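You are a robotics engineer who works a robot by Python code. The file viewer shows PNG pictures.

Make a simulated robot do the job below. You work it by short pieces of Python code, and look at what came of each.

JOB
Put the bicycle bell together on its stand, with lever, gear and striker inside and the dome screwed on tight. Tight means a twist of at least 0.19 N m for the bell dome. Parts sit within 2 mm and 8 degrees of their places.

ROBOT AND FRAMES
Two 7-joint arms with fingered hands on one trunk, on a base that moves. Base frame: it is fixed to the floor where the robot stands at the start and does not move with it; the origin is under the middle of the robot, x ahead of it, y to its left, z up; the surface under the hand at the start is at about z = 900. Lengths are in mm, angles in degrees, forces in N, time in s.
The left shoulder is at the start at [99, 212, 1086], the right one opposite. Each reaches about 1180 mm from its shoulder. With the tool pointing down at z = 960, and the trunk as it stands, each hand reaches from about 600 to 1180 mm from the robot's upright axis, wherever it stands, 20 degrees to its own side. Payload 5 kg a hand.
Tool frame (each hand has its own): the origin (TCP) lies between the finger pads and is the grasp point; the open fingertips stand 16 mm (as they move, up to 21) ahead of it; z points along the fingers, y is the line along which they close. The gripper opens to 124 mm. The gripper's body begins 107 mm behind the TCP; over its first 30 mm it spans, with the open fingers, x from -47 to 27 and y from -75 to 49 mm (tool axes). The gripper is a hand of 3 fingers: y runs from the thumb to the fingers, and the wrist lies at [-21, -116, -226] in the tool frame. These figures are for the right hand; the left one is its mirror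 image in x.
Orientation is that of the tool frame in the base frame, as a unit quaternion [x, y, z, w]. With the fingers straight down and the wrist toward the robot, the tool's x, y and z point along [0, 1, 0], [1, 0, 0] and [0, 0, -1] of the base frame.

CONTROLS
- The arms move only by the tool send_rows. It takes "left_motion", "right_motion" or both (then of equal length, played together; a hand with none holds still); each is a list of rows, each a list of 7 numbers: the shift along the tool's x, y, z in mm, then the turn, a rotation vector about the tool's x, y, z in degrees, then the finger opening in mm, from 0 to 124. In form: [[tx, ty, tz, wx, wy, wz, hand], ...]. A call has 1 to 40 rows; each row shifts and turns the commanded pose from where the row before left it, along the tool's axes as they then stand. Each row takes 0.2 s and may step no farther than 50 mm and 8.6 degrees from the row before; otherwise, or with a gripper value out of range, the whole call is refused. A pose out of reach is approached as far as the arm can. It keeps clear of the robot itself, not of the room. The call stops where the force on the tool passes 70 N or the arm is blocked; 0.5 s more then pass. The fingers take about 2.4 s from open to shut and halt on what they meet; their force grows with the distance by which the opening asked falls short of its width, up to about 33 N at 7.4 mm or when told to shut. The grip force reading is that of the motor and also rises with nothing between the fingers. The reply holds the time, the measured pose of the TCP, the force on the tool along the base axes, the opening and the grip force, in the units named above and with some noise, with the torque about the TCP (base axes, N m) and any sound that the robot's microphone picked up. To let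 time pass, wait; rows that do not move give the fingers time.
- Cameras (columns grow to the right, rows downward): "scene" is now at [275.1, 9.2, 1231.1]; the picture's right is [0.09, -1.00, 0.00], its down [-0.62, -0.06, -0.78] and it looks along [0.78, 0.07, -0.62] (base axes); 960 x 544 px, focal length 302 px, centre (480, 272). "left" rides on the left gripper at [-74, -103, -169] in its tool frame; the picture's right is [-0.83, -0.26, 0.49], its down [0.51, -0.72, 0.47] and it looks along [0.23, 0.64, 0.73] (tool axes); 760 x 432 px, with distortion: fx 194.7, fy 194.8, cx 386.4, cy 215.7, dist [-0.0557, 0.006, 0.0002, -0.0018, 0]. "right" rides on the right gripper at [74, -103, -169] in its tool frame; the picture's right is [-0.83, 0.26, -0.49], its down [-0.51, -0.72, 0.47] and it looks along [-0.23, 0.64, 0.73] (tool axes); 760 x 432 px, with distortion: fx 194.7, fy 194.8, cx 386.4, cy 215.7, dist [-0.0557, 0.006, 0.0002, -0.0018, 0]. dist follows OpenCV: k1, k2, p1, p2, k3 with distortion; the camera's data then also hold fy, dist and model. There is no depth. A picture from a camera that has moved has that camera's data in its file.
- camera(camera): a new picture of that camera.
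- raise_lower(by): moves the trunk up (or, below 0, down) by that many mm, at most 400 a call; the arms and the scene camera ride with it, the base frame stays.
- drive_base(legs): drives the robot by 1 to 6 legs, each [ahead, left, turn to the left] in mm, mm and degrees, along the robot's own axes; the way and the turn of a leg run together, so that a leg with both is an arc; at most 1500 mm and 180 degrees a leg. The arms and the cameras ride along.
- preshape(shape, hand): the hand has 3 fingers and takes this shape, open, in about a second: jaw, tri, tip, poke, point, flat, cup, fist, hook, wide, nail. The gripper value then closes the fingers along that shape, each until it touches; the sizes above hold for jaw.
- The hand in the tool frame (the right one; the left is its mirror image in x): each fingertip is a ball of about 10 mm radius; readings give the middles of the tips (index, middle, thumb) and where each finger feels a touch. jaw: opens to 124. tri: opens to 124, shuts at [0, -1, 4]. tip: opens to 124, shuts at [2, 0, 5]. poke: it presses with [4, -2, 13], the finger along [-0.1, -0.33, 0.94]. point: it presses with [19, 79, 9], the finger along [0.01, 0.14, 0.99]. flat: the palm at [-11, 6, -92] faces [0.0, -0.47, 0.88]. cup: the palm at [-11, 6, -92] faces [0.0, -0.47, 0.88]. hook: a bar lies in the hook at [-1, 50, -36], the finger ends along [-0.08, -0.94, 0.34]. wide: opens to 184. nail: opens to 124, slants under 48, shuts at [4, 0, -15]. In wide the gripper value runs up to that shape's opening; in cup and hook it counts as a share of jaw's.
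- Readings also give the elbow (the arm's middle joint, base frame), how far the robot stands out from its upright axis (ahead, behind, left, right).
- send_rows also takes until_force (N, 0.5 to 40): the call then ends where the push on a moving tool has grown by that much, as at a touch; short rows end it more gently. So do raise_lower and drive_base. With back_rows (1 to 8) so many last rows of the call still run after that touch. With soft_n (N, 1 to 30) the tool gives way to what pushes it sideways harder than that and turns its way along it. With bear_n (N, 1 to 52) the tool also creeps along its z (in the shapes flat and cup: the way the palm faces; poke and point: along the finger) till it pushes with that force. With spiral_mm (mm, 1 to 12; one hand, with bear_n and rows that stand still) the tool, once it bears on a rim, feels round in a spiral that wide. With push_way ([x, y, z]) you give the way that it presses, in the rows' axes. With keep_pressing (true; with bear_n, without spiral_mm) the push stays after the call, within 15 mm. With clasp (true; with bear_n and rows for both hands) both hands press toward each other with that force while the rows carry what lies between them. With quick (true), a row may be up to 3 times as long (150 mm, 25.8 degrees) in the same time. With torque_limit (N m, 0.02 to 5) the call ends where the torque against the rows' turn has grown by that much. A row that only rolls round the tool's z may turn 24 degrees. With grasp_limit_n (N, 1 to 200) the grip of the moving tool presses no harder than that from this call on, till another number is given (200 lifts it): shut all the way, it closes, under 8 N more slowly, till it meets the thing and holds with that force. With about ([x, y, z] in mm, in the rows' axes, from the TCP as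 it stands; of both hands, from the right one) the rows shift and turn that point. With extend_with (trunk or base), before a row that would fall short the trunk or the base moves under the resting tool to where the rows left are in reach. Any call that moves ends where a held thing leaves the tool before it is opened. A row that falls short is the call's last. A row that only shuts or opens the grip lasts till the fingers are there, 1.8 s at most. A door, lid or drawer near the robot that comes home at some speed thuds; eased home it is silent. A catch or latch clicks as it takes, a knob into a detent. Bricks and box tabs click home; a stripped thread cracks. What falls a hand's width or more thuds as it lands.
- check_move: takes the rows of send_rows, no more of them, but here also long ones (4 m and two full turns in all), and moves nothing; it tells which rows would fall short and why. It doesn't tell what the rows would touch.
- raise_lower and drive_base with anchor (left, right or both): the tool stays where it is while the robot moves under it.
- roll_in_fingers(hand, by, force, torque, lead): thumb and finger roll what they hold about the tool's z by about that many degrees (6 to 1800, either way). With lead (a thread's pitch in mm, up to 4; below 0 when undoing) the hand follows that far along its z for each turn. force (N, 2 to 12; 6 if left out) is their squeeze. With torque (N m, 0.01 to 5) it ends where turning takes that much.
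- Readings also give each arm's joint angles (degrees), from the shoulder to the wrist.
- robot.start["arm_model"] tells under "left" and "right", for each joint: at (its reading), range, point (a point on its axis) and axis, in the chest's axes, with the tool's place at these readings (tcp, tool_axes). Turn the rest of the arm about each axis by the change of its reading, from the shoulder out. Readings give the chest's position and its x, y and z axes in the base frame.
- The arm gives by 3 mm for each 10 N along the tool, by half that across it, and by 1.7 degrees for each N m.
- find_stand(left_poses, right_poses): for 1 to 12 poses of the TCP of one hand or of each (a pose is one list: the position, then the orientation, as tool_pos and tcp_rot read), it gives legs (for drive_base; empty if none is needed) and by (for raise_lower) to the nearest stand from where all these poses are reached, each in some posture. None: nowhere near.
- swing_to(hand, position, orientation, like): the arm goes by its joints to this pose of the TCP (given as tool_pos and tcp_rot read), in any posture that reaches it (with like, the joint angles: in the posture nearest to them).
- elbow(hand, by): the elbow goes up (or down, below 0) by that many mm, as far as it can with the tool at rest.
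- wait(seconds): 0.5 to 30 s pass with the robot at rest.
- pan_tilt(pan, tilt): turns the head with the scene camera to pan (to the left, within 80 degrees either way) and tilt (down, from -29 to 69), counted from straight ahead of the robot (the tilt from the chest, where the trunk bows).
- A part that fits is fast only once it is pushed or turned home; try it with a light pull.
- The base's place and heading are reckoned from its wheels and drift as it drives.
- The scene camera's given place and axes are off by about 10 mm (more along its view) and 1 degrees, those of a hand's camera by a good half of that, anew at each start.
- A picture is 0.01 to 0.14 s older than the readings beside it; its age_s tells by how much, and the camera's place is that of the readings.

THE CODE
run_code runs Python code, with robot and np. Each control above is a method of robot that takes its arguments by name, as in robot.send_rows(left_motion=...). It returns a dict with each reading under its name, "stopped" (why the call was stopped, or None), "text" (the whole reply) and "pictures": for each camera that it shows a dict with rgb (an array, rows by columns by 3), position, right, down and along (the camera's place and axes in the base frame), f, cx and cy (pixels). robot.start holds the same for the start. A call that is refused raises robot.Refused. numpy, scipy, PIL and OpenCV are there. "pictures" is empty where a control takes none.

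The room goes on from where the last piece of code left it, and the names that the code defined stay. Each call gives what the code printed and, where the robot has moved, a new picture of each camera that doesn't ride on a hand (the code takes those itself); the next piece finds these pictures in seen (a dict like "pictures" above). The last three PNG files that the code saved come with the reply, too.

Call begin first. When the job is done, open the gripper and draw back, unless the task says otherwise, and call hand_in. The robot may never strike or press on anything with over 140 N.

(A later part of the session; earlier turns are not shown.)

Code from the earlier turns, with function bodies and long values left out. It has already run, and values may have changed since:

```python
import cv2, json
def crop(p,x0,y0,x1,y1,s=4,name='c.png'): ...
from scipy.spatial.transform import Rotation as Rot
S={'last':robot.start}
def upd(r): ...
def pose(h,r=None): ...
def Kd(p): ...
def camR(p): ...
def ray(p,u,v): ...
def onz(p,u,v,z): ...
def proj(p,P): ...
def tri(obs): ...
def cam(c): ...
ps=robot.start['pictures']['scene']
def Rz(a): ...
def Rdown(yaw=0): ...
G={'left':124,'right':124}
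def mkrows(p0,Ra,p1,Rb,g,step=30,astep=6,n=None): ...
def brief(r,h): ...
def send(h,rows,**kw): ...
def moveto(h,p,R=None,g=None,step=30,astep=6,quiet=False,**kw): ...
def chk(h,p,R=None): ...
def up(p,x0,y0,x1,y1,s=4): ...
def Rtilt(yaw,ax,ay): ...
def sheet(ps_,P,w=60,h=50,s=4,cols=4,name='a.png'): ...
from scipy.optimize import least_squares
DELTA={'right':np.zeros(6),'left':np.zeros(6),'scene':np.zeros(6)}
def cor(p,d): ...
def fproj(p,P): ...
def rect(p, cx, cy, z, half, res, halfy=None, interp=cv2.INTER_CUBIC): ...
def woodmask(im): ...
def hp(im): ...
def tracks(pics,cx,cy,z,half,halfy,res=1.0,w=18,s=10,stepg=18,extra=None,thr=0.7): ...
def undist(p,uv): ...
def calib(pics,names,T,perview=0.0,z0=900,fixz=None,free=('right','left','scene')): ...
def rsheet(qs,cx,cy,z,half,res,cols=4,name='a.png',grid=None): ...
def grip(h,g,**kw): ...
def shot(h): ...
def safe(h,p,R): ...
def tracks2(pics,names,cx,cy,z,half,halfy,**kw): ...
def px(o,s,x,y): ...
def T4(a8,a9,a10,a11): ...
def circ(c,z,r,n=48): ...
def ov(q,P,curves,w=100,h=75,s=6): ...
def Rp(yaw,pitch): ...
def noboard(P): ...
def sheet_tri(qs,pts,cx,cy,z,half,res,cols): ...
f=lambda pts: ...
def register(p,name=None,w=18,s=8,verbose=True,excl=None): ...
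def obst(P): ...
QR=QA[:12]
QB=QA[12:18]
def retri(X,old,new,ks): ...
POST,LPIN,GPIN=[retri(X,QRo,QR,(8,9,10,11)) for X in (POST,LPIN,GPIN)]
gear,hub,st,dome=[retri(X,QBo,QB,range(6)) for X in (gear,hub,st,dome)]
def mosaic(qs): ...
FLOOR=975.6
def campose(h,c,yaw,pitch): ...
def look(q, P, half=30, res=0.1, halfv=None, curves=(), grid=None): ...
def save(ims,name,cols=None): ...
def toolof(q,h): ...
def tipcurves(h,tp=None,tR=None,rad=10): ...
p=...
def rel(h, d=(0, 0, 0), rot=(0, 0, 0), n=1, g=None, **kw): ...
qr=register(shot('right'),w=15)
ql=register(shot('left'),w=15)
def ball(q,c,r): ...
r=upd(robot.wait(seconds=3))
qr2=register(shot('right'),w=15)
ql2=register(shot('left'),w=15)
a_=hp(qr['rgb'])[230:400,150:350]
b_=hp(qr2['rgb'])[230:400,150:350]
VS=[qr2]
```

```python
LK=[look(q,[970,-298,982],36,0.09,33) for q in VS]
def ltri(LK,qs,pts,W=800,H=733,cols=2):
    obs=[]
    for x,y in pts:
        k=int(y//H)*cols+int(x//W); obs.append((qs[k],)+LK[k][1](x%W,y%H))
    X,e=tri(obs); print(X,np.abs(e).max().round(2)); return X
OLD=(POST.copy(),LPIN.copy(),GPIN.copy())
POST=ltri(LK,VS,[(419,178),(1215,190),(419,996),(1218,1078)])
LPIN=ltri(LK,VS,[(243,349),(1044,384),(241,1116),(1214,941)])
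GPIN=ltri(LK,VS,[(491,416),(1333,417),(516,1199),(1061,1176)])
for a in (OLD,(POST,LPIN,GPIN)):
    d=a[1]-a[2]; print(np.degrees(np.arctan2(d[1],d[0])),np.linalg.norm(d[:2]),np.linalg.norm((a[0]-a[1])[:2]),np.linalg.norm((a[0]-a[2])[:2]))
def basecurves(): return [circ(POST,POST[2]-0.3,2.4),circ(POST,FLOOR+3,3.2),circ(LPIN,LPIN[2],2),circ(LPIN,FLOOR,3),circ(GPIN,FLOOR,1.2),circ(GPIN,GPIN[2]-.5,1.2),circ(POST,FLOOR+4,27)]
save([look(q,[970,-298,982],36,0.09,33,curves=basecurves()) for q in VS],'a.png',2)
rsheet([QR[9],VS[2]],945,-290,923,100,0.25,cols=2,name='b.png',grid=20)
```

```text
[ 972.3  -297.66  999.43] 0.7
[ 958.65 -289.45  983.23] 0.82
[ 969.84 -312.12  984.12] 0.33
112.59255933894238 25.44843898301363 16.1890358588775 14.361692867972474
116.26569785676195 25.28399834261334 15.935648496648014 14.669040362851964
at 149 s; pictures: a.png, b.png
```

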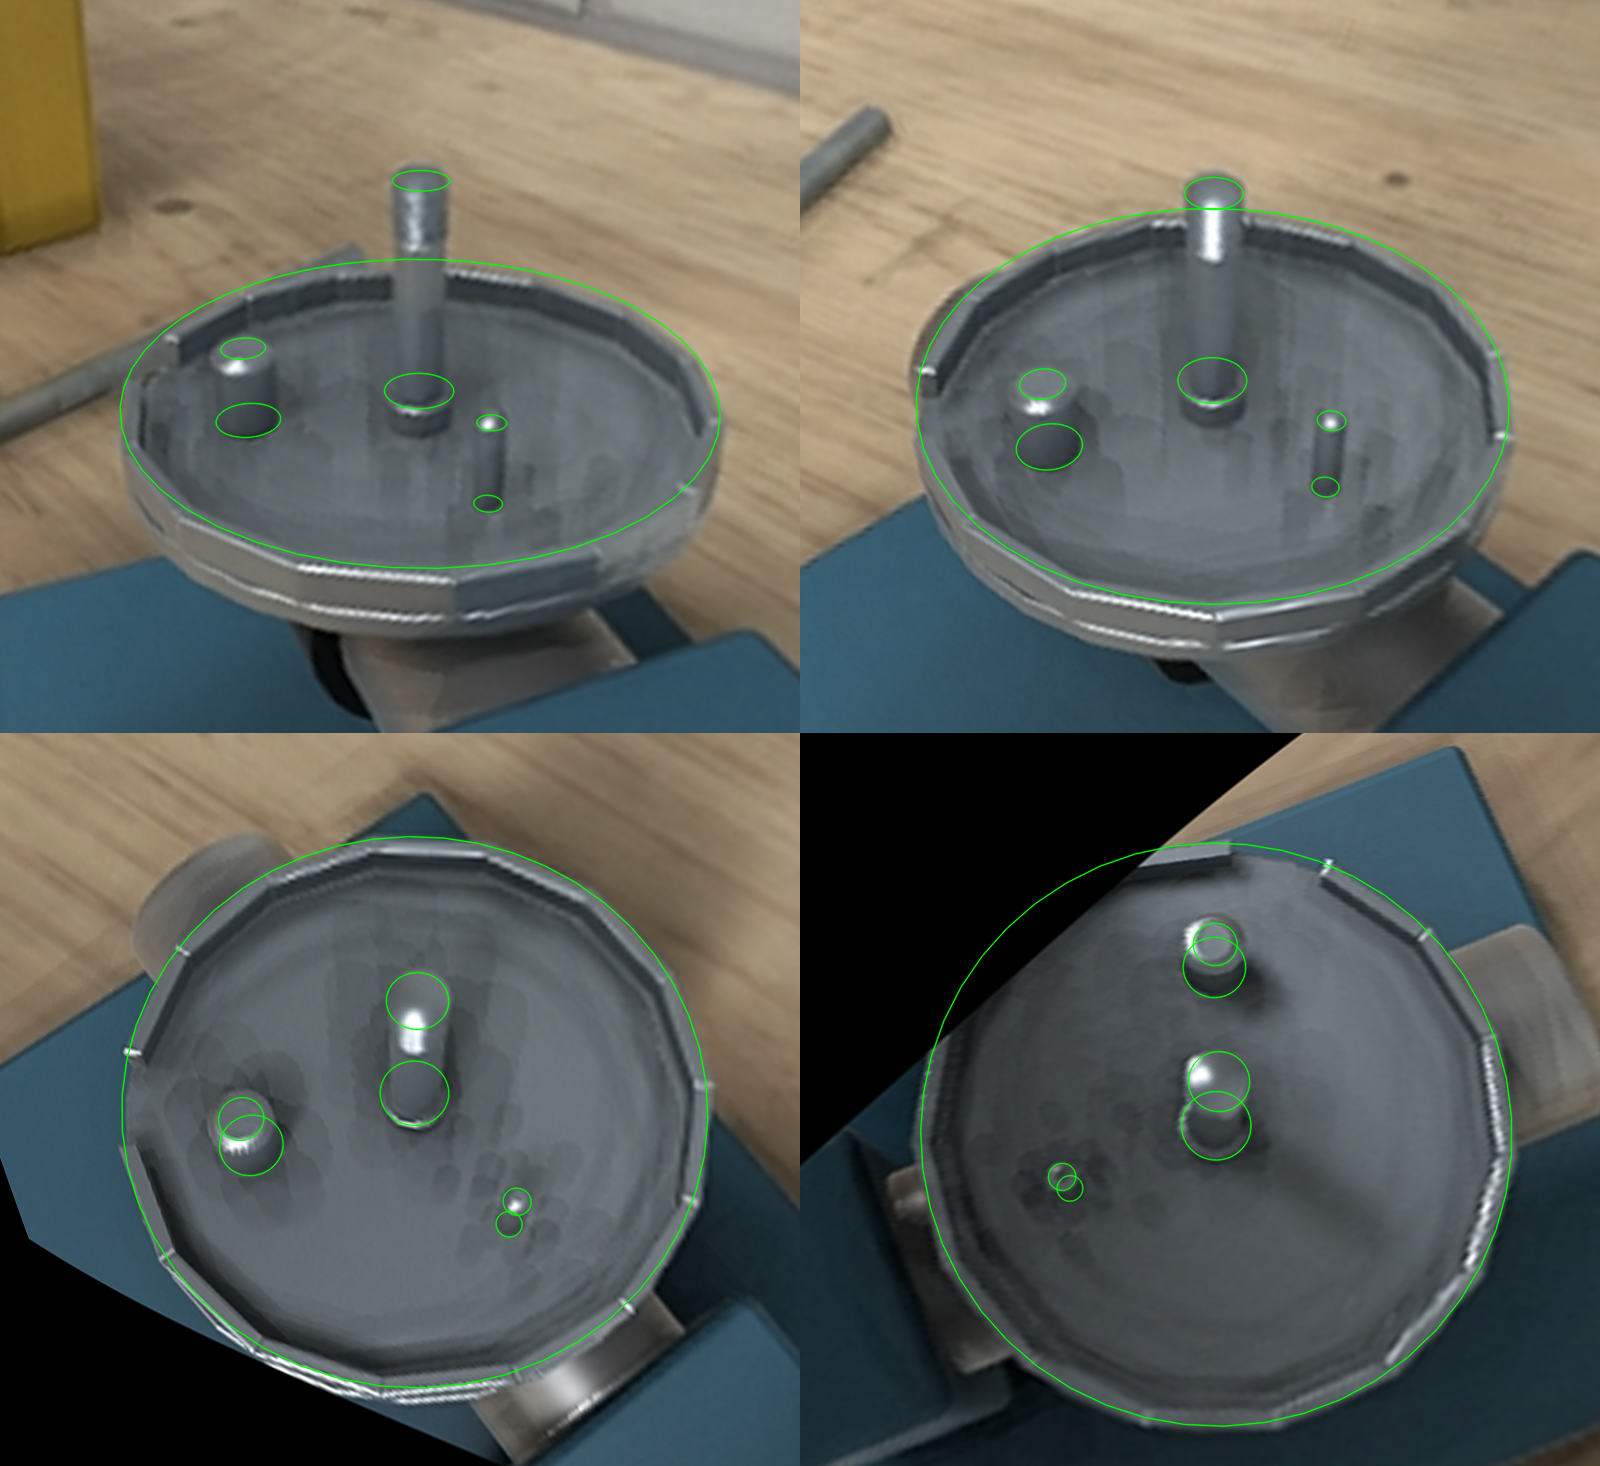

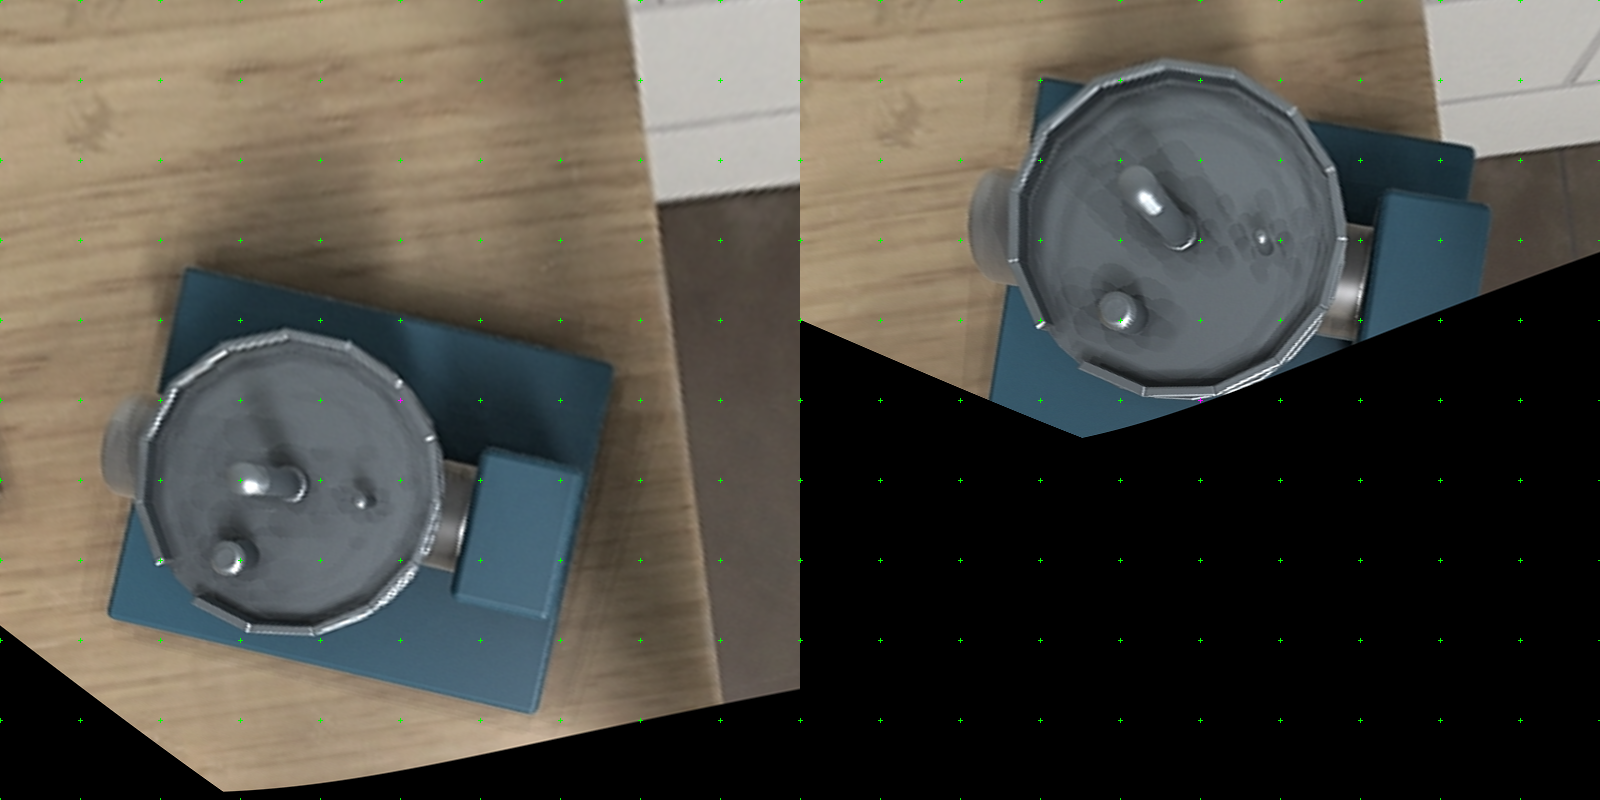

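```python
FLOOR=975.2
moveto('right',[1060,-420,1060],Rp(0,10))
moveto('right',[920,-520,1080],Rp(10,30))
sh=np.array([70,-90,0])
for p_,y in [([679,262,905],77),([679,262,1000],77),([946,-264,972],32),([946,-264,1080],32),([970,-312,975],-10),([972,-298,1000],50),([972,-298,1000],-60),([697,318,910],15),([780,224,905],0)]:
    p0,Ra=pose('left')
    t=robot.check_move(left_motion=mkrows(p0,Ra,np.array(p_)-sh,Rdown(y),16,n=6))['text']; print(p_,y,t.split('\n')[0][:200])
```

```text
right pos [1059.4 -419.8 1062.9] yaw -0.1 z [ 0.18 -0.   -0.98] F [-0.5, 0.0, 1.1] T [-0.02, 0.0, 0.0] w 22.1 gf 0.1 stop None
right pos [ 921.1 -518.3 1077.5] yaw 10.1 z [ 0.49  0.09 -0.87] F [-0.5, -0.1, -0.1] T [0.04, -0.06, 0.01] w 22.1 gf 0.1 stop None
[679, 262, 905] 77 every row is in reach
[679, 262, 1000] 77 every row is in reach
[946, -264, 972] 32 every row is in reach
[946, -264, 1080] 32 every row is in reach
[970, -312, 975] -10 every row is in reach
[972, -298, 1000] 50 every row is in reach
[972, -298, 1000] -60 every row is in reach
[697, 318, 910] 15 every row is in reach
[780, 224, 905] 0 every row is in reach
at 153 s; pictures: scene
```

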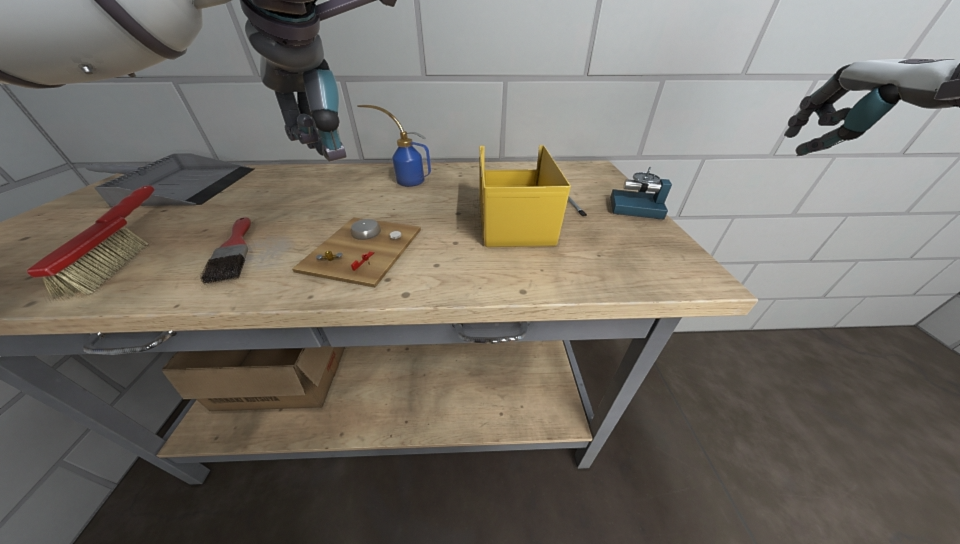

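```python
r=upd(robot.drive_base(legs=[[70,-90,0]])); print(r['stopped'],r['robot x, y, heading'],r['left_tool_pos'],r['right_tool_pos'])
ODO={'R':np.eye(3),'t':np.zeros(3)}
def pose(h,r=None):
    r=r or S['last']
    return ODO['R']@np.array(r[h+'_tool_pos'],float)+ODO['t'], ODO['R']@Rot.from_quat(r[h+'_tcp_rot']).as_matrix()
def cam(c):
    p=dict(robot.camera(camera=c)['pictures'][c])
    p['position']=ODO['R']@np.array(p['position'])+ODO['t']
    for k in ('right','down','along'): p[k]=ODO['R']@np.array(p[k])
    return p
pairs=[]
def drift(h):
    p=shot(h); q=register(p,w=15,s=14); q0=cor(p,DELTA[h])
    tp,tR=toolof(q,h)
    print('  tool',tp-p['tool'][0],np.degrees(Rot.from_matrix(tR@p['tool'][1].T).as_rotvec()))
    pairs.append((p['tool'][0],tp)); pairs.append((q0['position'],q['position'])); return q
moveto('left',[760,360,1030],Rdown(20)); drift('left')
moveto('left',[700,290,990],Rdown(70)); drift('left')
moveto('right',[1030,-420,1080],Rp(25,25)); drift('right')
moveto('right',[1080,-380,1050],Rp(35,30)); drift('right')
```

```text
None [72.9, -94.0, -0.1] [791.6, 187.7, 1080.0] [989.4, -612.2, 1080.1]
left pos [ 757.8  358.9 1030.4] yaw 20.2 z [ 0.   -0.01 -1.  ] F [-0.2, -0.2, 0.5] T [-0.01, 0.01, -0.03] w 15.3 gf 0.0 stop None
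reg left 332 err 0.09 shift [-2.62  2.72 -0.32] [-0.13 -0.01 -0.  ]
  tool [-2.76  1.9  -0.83] [ 0.11  0.13 -0.05]
left pos [700.4 291.7 988.5] yaw 69.8 z [ 0.01  0.01 -1.  ] F [-0.6, 1.0, -0.5] T [0.04, 0.02, -0.02] w 15.3 gf 0.1 stop None
reg left 355 err 0.10 shift [-1.62  2.25 -0.21] [-0.15 -0.17 -0.09]
  tool [-2.47  0.31  0.46] [0.11 0.14 0.21]
right pos [1029.4 -420.3 1079.3] yaw 24.6 z [ 0.38  0.18 -0.91] F [0.4, -0.5, 0.2] T [0.02, 0.0, -0.03] w 22.1 gf 0.1 stop None
reg right 53 err 0.06 shift [-0.39  2.64 -1.  ] [ 0.19 -0.1  -0.09]
  tool [0.11 3.16 0.59] [ 0.09 -0.05  0.21]
right pos [1079.3 -380.3 1051.8] yaw 35.2 z [ 0.41  0.29 -0.86] F [0.3, -1.0, 0.4] T [0.03, 0.03, 0.01] w 22.1 gf 0.0 stop None
reg right 77 err 0.06 shift [ 0.2   2.55 -1.12] [ 0.13 -0.03 -0.05]
  tool [ 0.7   3.22 -0.77] [-0.13 -0.19  0.13]
at 164 s; pictures: scene
```

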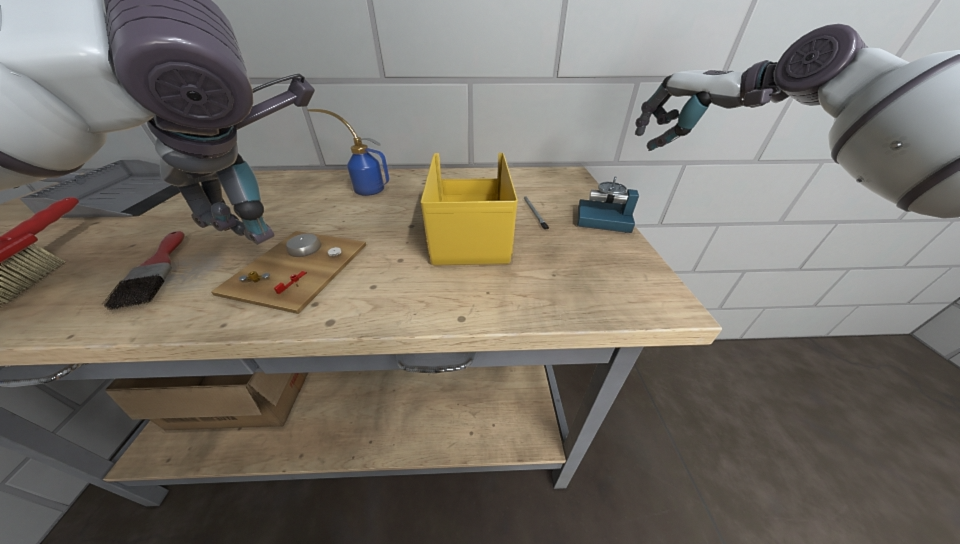

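```python
A=np.array([a for a,b in pairs]);B=np.array([b for a,b in pairs])
so=least_squares(lambda x:((A@Rz(x[2]).T+[x[0],x[1],0])-B)[:,:2].ravel(),[0,0,0]); print(so.x,so.fun.round(1))
ODO['R']=Rz(so.x[2]);ODO['t']=np.array([so.x[0],so.x[1],0])
BOARD=909.0
def box(x0,x1,y0,y1,z): return np.array([[x0,y0,z],[x1,y0,z],[x1,y1,z],[x0,y1,z],[x0,y0,z]],float)
# lever model: origin under the hub's middle, x toward the paddle
LEV=[circ((0,0),8,5.4),circ((0,0),8,3.2),circ((0,0),0,5.4),box(21.5,35.5,-3,3,12),box(21.5,35.5,-3,3,0),np.array([[-5,3,2],[-21,5,2],[-21,-5,2],[-5,-3,2]]),np.array([[5,2.5,2],[21.5,2.5,2]]),np.array([[5,-2.5,2],[21.5,-2.5,2]])]
def put(M,p,R): return [np.array(c,float)@R.T+p for c in M]
lev0=(np.array([hub[0],hub[1],BOARD]),Rz(167.3))
PIN=np.array([-4.2,0.5,-14.3])
Rg=Rdown(81)
padc=lev0[0]+lev0[1]@[28.0,0,0]
tgt=padc+[0,0,11]-Rg@PIN; print(tgt)
moveto('left',tgt+[0,0,50],Rg,g=16,step=15)
moveto('left',tgt+[0,0,18],Rg,g=16,step=10)
ql=register(shot('left'),w=15); tp,tR=toolof(ql,'left'); print('true',tp,'pinch',tp+tR@PIN,'pad',padc,S['last']['left_fingertips'])
cv=put(LEV,*lev0)
save([look(ql,padc+[10,0,15],50,0.125,curves=cv+[ball(ql,tp+tR@[-4.5,19,-13.5],9),ball(ql,tp+tR@[-3,-17.5,-15],10)]),look(QB[5],padc+[18,-4,5],40,0.1,curves=cv)],'a.png')
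```

```text
[-1.37 -0.85  0.22] [ 0.   0.1  0.3 -1.  -0.   1.5 -0.4 -0.3  0.1 -0.1  0.6 -0.3 -0.6  0.
  0.   0. ]
[672.88 261.9  905.7 ]
left pos [674.54 263.01 955.9 ] yaw 81.2 z [ 0.01  0.   -1.  ] F [0.3, -0.3, 0.0] T [0.01, -0.03, -0.02] w 15.3 gf 0.1 stop None
left pos [672.54 261.5  924.2 ] yaw 81.0 z [-0.01  0.   -1.  ] F [-0.1, 0.2, 0.0] T [0.01, 0.0, 0.01] w 15.3 gf 0.0 stop None
reg left 312 err 0.10 shift [-0.51  0.73  1.46] [ 0.01 -0.13  0.03]
true [671.99 261.49 925.25] pinch [676.34 261.29 939.52] pad [677.11 261.74 909.  ] [[-5.4, 18.1, -13.8], [13.0, -3.7, -57.0], [-2.1, -18.9, -16.8]]
at 167 s; pictures: scene, a.png
```

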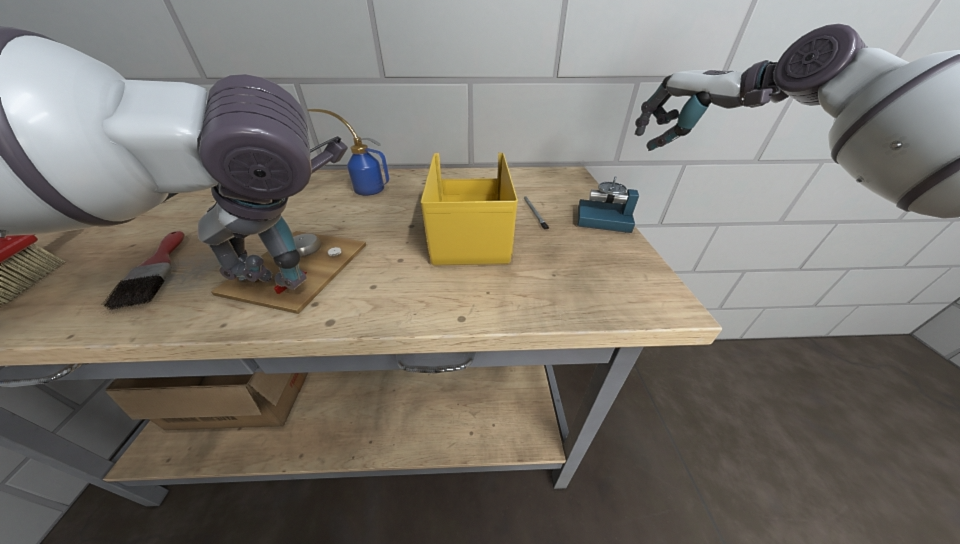

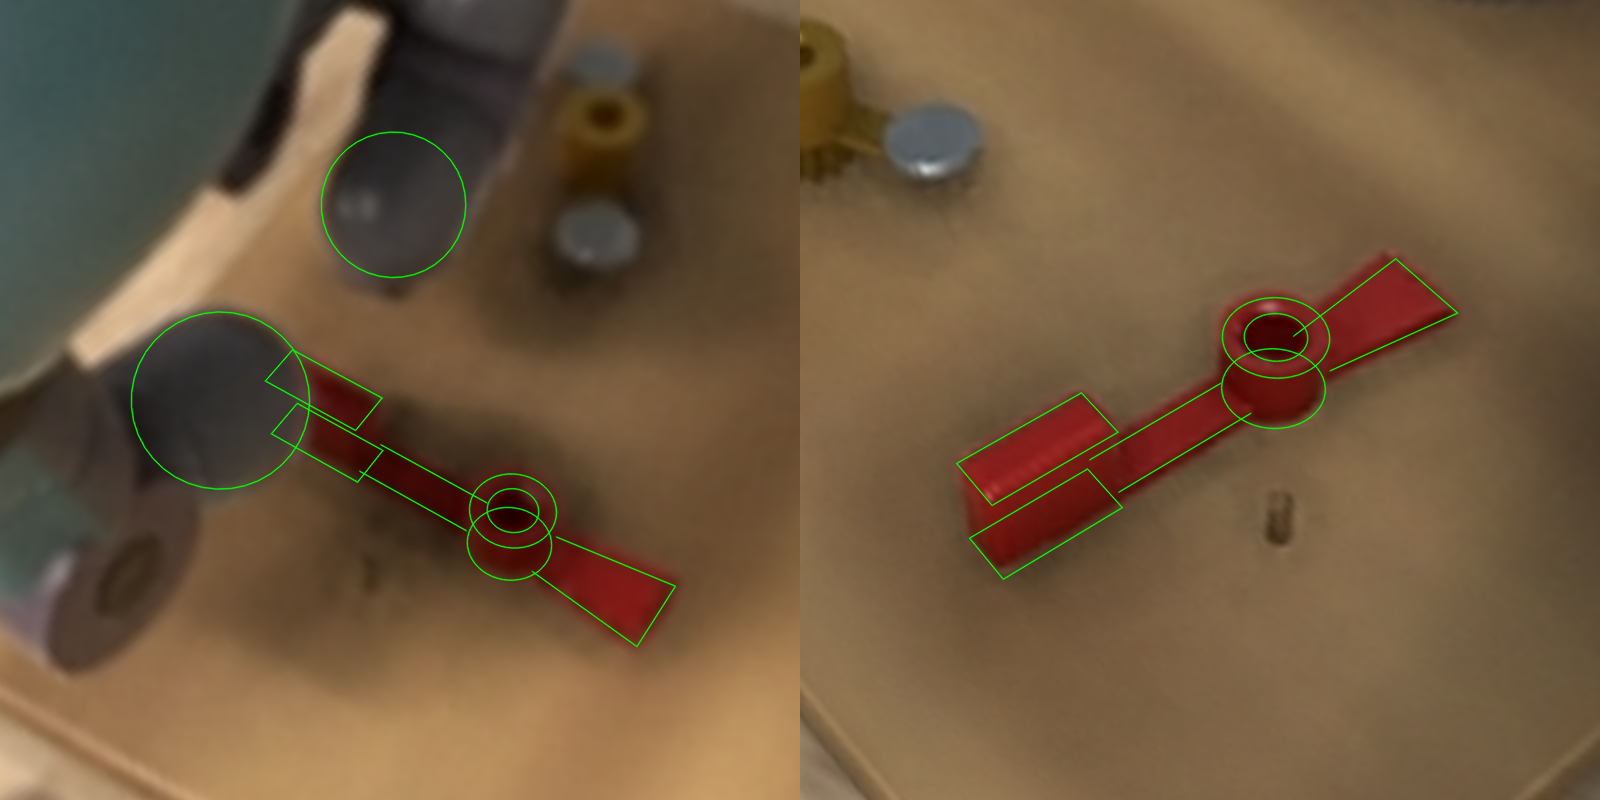

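```python
rel('left',(0.5,0.3,-14),n=4,until_force=2.5)
r=rel('left',(0,0,-9),n=12,until_force=2)
ql=register(shot('left'),w=15); tp,tR=toolof(ql,'left'); print('true',tp,'pinch',tp+tR@PIN,S['last']['left_fingertips'],S['last']['left_mean force']); print(r['text'])
save([look(ql,padc+[10,0,10],50,0.125,curves=cv)],'a.png')
```

```text
left pos [673.54 261.61 909.  ] yaw 81.0 z [-0.01  0.   -1.  ] F [-0.1, 0.2, -0.3] T [-0.04, 0.03, 0.02] w 15.3 gf 0.1 stop None
left pos [673.74 262.11 903.9 ] yaw 81.0 z [-0.01  0.   -1.  ] F [-0.8, 0.2, 0.9] T [0.02, -0.07, -0.01] w 15.7 gf 0.0 stop stopped in row 12 (left hand): the force on the tool changed by as much as was asked; the commanded pose now lies on the row's line, as far along as the tool got
reg left 282 err 0.11 shift [-0.26 -0.03  0.83] [-0.07 -0.01  0.01]
true [672.5  261.56 905.46] pinch [676.84 261.35 919.73] [[-5.4, 18.1, -13.8], [13.0, -3.7, -57.0], [-2.1, -18.9, -16.8]] [0.23, -0.31, 1.52]
t: 171.3
left_tool_pos: [676.1, 260.4, 903.9]
left_tcp_rot: [0.08, 0.997, 0.001, -0.003]
left_wrist_force: [-0.8, 0.2, 0.9]
left_wrist_torque: [0.02, -0.07, -0.01]
left_grip_width: 15.7
left_grip_force: 0.0
left_shape: nail
left_fingertips: [[-5.4, 18.1, -13.8], [13.0, -3.7, -57.0], [-2.1, -18.9, -16.8]]
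left_touch: [[-10.0, 12.3, -5.2], -, -]
left_joint angles: [152.4, 61.6, -113.6, 128.1, 77.1, -112.4, 141.1]
left_elbow: [409.8, 527.7, 1182.2]
right_tool_pos: [1080.4, -380.5, 1049.8]
right_tcp_rot: [0.444, 0.858, 0.23, 0.119]
right_wrist_force: [-0.2, 0.8, 1.0]
right_wrist_torque: [-0.03, 0.05, 0.0]
right_grip_width: 22.1
right_grip_force: 0.1
right_shape: tip
right_fingertips: [[1.8, 18.5, 4.5], [-13.2, -4.1, -57.0], [0.3, -21.2, 2.9]]
right_joint angles: [119.4, 48.2, -64.3, 72.3, 97.9, -43.2, -19.8]
right_elbow: [514.1, -641.8, 1055.2]
left joints allow a turn about the tool's z of: [300.0, -30.0]
trunk travel left (down, up): [-272.0, 292.0]
robot x, y, heading: [72.9, -94.1, -0.1]
stands out: [1053.0, 298.0, 702.0, 636.0]
chest position: [153.7, -91.1, 1094.9]
chest axes: [[0.8058, -0.002, -0.5922], [0.0026, 1.0, 0.0001], [0.5922, -0.0016, 0.8058]]
head pan, tilt: [5.4, 38.7]
stopped in row 12 (left hand): the force on the tool changed by as much as was asked; the commanded pose now lies on the row's line, as far along as the tool got
at 172 s; pictures: scene, a.png
```

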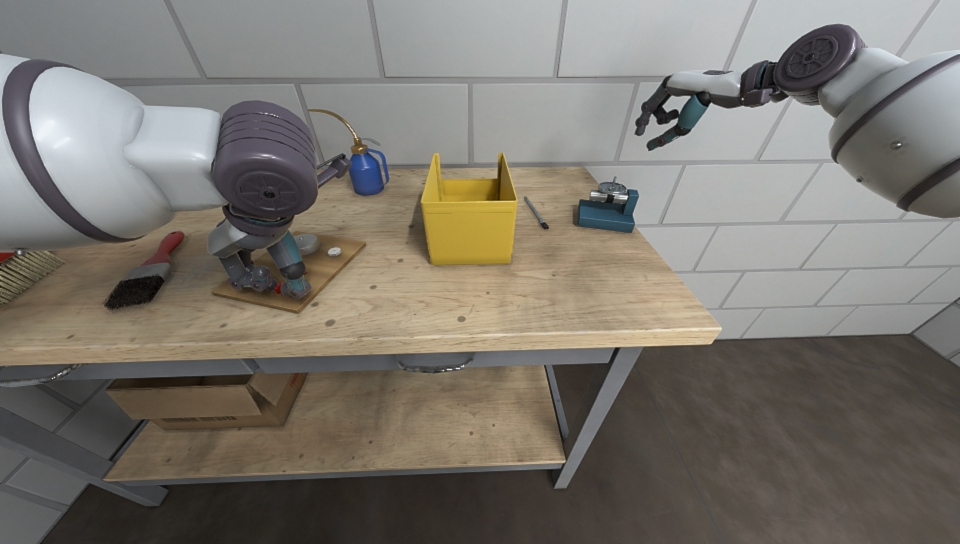

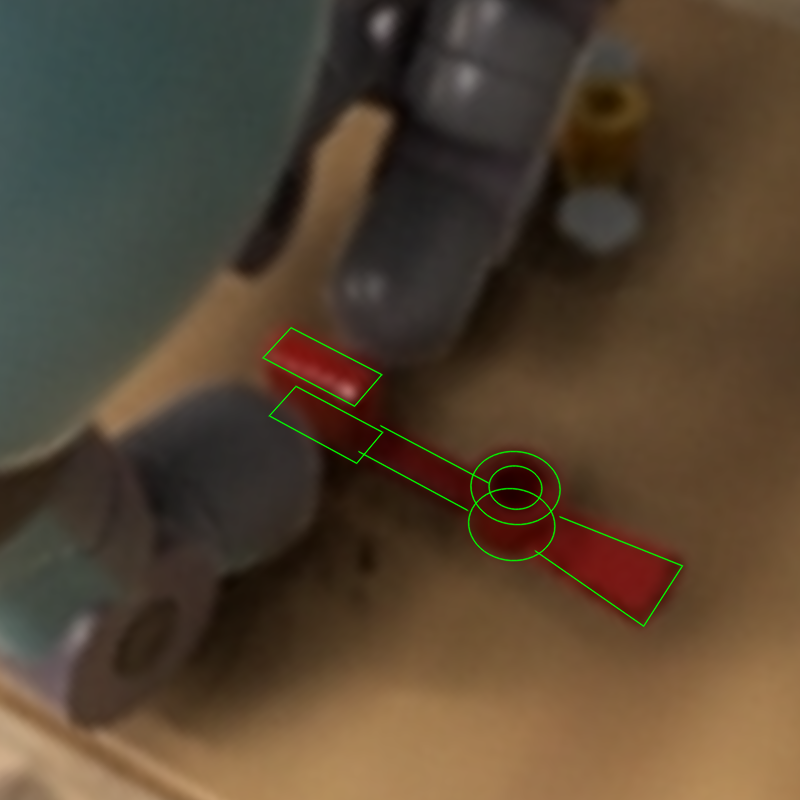

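```python
def info(r,h='left'):
    keys=['grip_width','grip_force','fingertips','touch','mean force']
    print({k:r.get(h+'_'+k) for k in keys}); print([l for l in r['text'].split('\n') if ':' not in l[:32] or 'sound' in l or 'heard' in l])
G['left']=0
r=send('left',[[0,0,0,0,0,0,0]]*2,grasp_limit_n=6,bear_n=2); brief(r,'left'); info(r)
ql=register(shot('left'),w=15); tp,tR=toolof(ql,'left'); print('true',tp); info(S['last'])
save([look(ql,padc+[10,0,10],40,0.1,curves=cv)],'a.png')
```

```text
left pos [673.54 262.41 903.5 ] yaw 81.0 z [-0.01  0.   -1.  ] F [-0.2, 0.8, 1.8] T [0.03, 0.01, 0.02] w 1.5 gf 6.4 stop None
{'grip_width': 1.5, 'grip_force': 6.4, 'fingertips': [[-7.1, 9.4, -14.6], [13.4, -3.0, -70.4], [-3.8, -11.8, -17.3]], 'touch': [[-7.6, 3.1, -11.9], None, [-4.2, -3.8, -16.3]], 'mean force': [-0.07, 0.13, 2.26]}
["left joints allow a turn about the tool's z of: [300.0, -30.0]"]
reg left 281 err 0.09 shift [-0.36  0.05  0.9 ] [-0.06 -0.01  0.01]
true [672.41 261.76 904.97]
{'grip_width': 1.5, 'grip_force': 5.9, 'fingertips': [[-7.1, 9.4, -14.6], [13.0, -3.3, -70.6], [-3.8, -11.8, -17.3]], 'touch': [[-7.5, 3.0, -11.8], None, [-3.1, -4.5, -15.8]], 'mean force': [-0.14, 0.33, 2.43]}
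[]
at 174 s; pictures: scene, a.png
```

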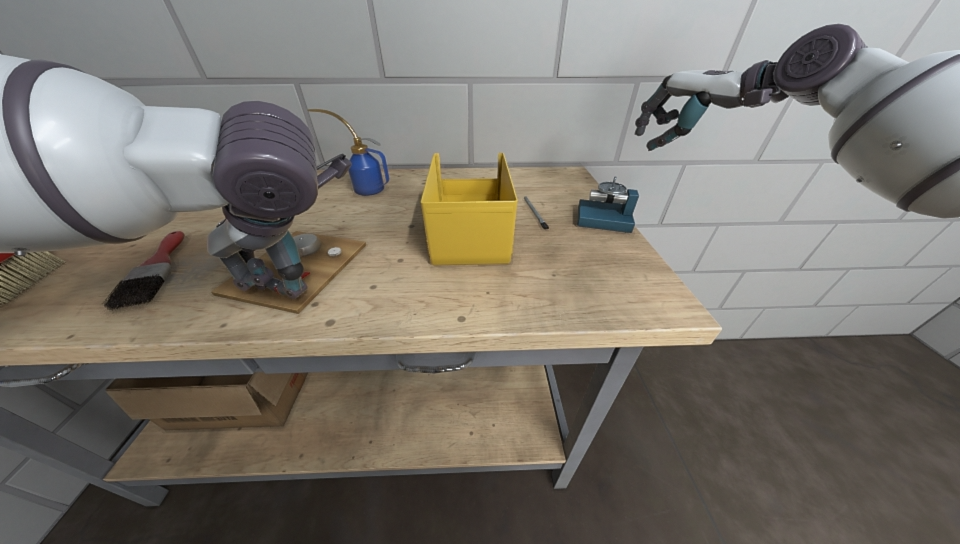

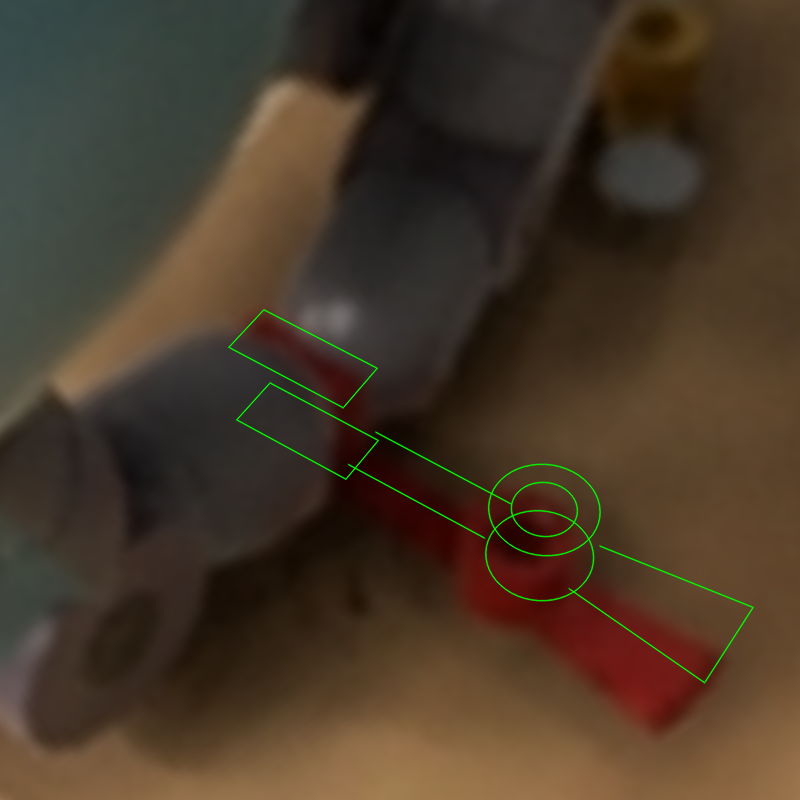

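```python
rel('left',(0,0,6),n=3)
r=rel('left',(0,0,32),n=4)
pl_=shot('left'); ql=register(pl_,w=15); tp,tR=toolof(ql,'left'); print('true',tp); info(S['last'])
save([look(ql,padc+[10,0,48],40,0.1)],'a.png')
```

```text
left pos [673.04 260.81 909.1 ] yaw 81.0 z [-0.01  0.   -1.  ] F [0.3, -0.1, 0.3] T [0.0, -0.05, 0.03] w 1.5 gf 5.9 stop None
left pos [672.75 260.7  940.4 ] yaw 81.0 z [-0.01  0.   -1.  ] F [0.9, 0.1, 0.5] T [-0.04, 0.01, -0.01] w 1.1 gf 5.6 stop None
reg left 324 err 0.09 shift [0.46 0.23 0.76] [-0.13 -0.08  0.12]
true [672.02 261.89 942.17]
{'grip_width': 1.1, 'grip_force': 5.9, 'fingertips': [[-6.0, 9.0, -14.4], [13.0, -3.3, -70.6], [-3.1, -12.9, -16.6]], 'touch': [[-5.2, 2.4, -15.0], None, [-3.9, -3.9, -15.7]], 'mean force': [0.08, 0.1, 0.27]}
[]
at 177 s; pictures: scene, a.png
```

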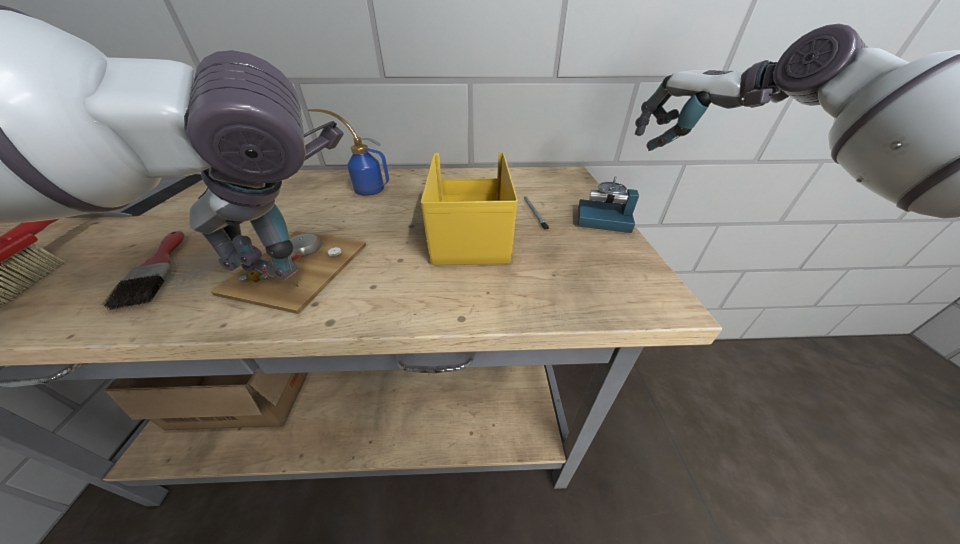

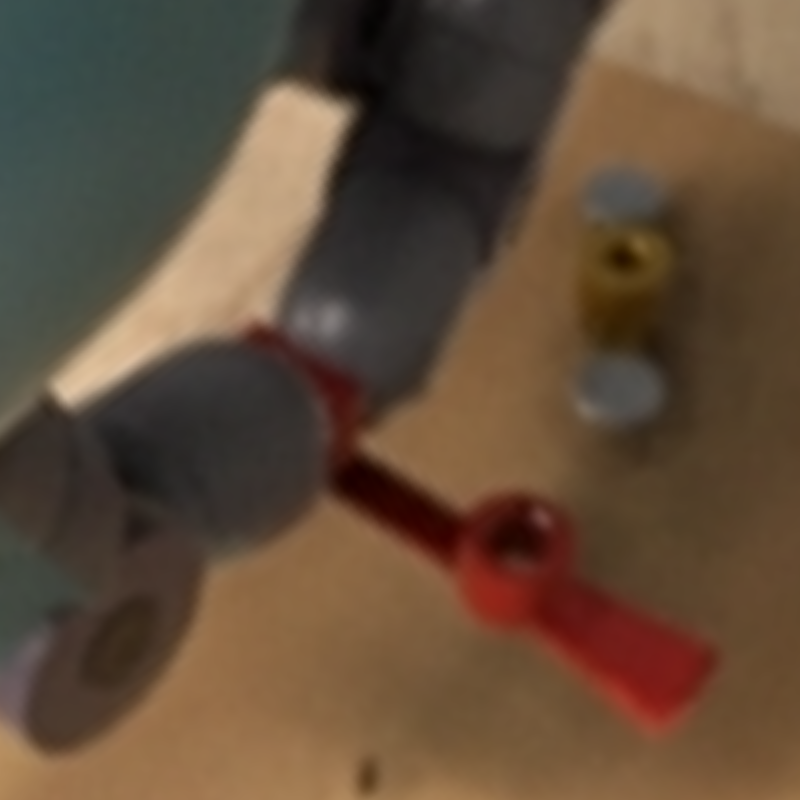

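```python
moveto('left',[700,262,1080],Rdown(70),step=20,astep=4)
moveto('left',[830,0,1100],Rdown(45),step=22,astep=4)
if safe('left',[944,-262,1060],Rdown(37)) and safe('left',[944,-262,972],Rdown(37)):
    moveto('left',[930,-240,1090],Rdown(37),step=22,astep=4)
    r=moveto('left',[944,-262,1020],Rdown(37),step=15,astep=4); print(r['left_elbow'],r['left_joint angles']); info(r)
OBS=campose('right',[935,-392,1025],48,45); print(OBS[0])
if safe('right',*OBS): r=moveto('right',*OBS,step=12,astep=3)
qr=register(shot('right'),w=15); ql=register(shot('left'),w=15); tp,tR=toolof(ql,'left'); print(tp)
up(qr,0,0,760,432,2).save('a.png')
C=LPIN+[0,0,25]
LK=[look(qr,C,45,0.1,45,curves=basecurves()),look(ql,C+[0,0,15],45,0.1,45,curves=basecurves())]
save(LK,'b.png')
```

```text
left pos [ 699.53  263.91 1080.7 ] yaw 69.9 z [ 0.   -0.01 -1.  ] F [0.6, 0.2, 0.8] T [-0.01, 0.02, -0.02] w 1.1 gf 5.3 stop None
left pos [ 828.73    0.19 1100.9 ] yaw 44.8 z [ 0.  0. -1.] F [0.1, 0.7, -0.2] T [0.01, -0.03, 0.0] w 1.1 gf 6.0 stop None
left pos [ 931.24 -238.92 1089.  ] yaw 37.4 z [-0. -0. -1.] F [-0.7, 0.9, -0.1] T [-0.01, 0.0, 0.01] w 1.1 gf 6.2 stop None
left pos [ 943.93 -262.17 1020.5 ] yaw 37.0 z [ 0.01  0.   -1.  ] F [0.4, 0.4, 0.6] T [0.02, -0.01, 0.02] w 2.4 gf 6.0 stop None
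[622.2, 67.8, 1241.8] [145.7, -1.8, -100.1, 65.1, 75.6, -96.2, 100.1]
{'grip_width': 2.4, 'grip_force': 6.0, 'fingertips': [[-5.5, 9.1, -14.9], [13.0, -3.3, -70.6], [-3.1, -12.9, -16.6]], 'touch': [[-4.9, 0.9, -13.9], None, [-3.8, -3.9, -15.9]], 'mean force': None}
["left joints allow a turn about the tool's z of: [160.0, -50.0]"]
[1118.69 -298.58  978.33]
right pos [1117.57 -299.92  977.5 ] yaw 48.2 z [ 0.47  0.53 -0.71] F [-0.8, -0.5, -0.3] T [0.03, -0.01, 0.0] w 22.1 gf 0.2 stop None
reg right 88 err 0.13 shift [-0.41  0.75 -0.74] [ 0.    0.05 -0.  ]
reg left 114 err 0.09 shift [-0.83  0.13  1.18] [-0.02 -0.01 -0.04]
[ 943.93 -263.03 1020.69]
at 191 s; pictures: scene, a.png, b.png
```

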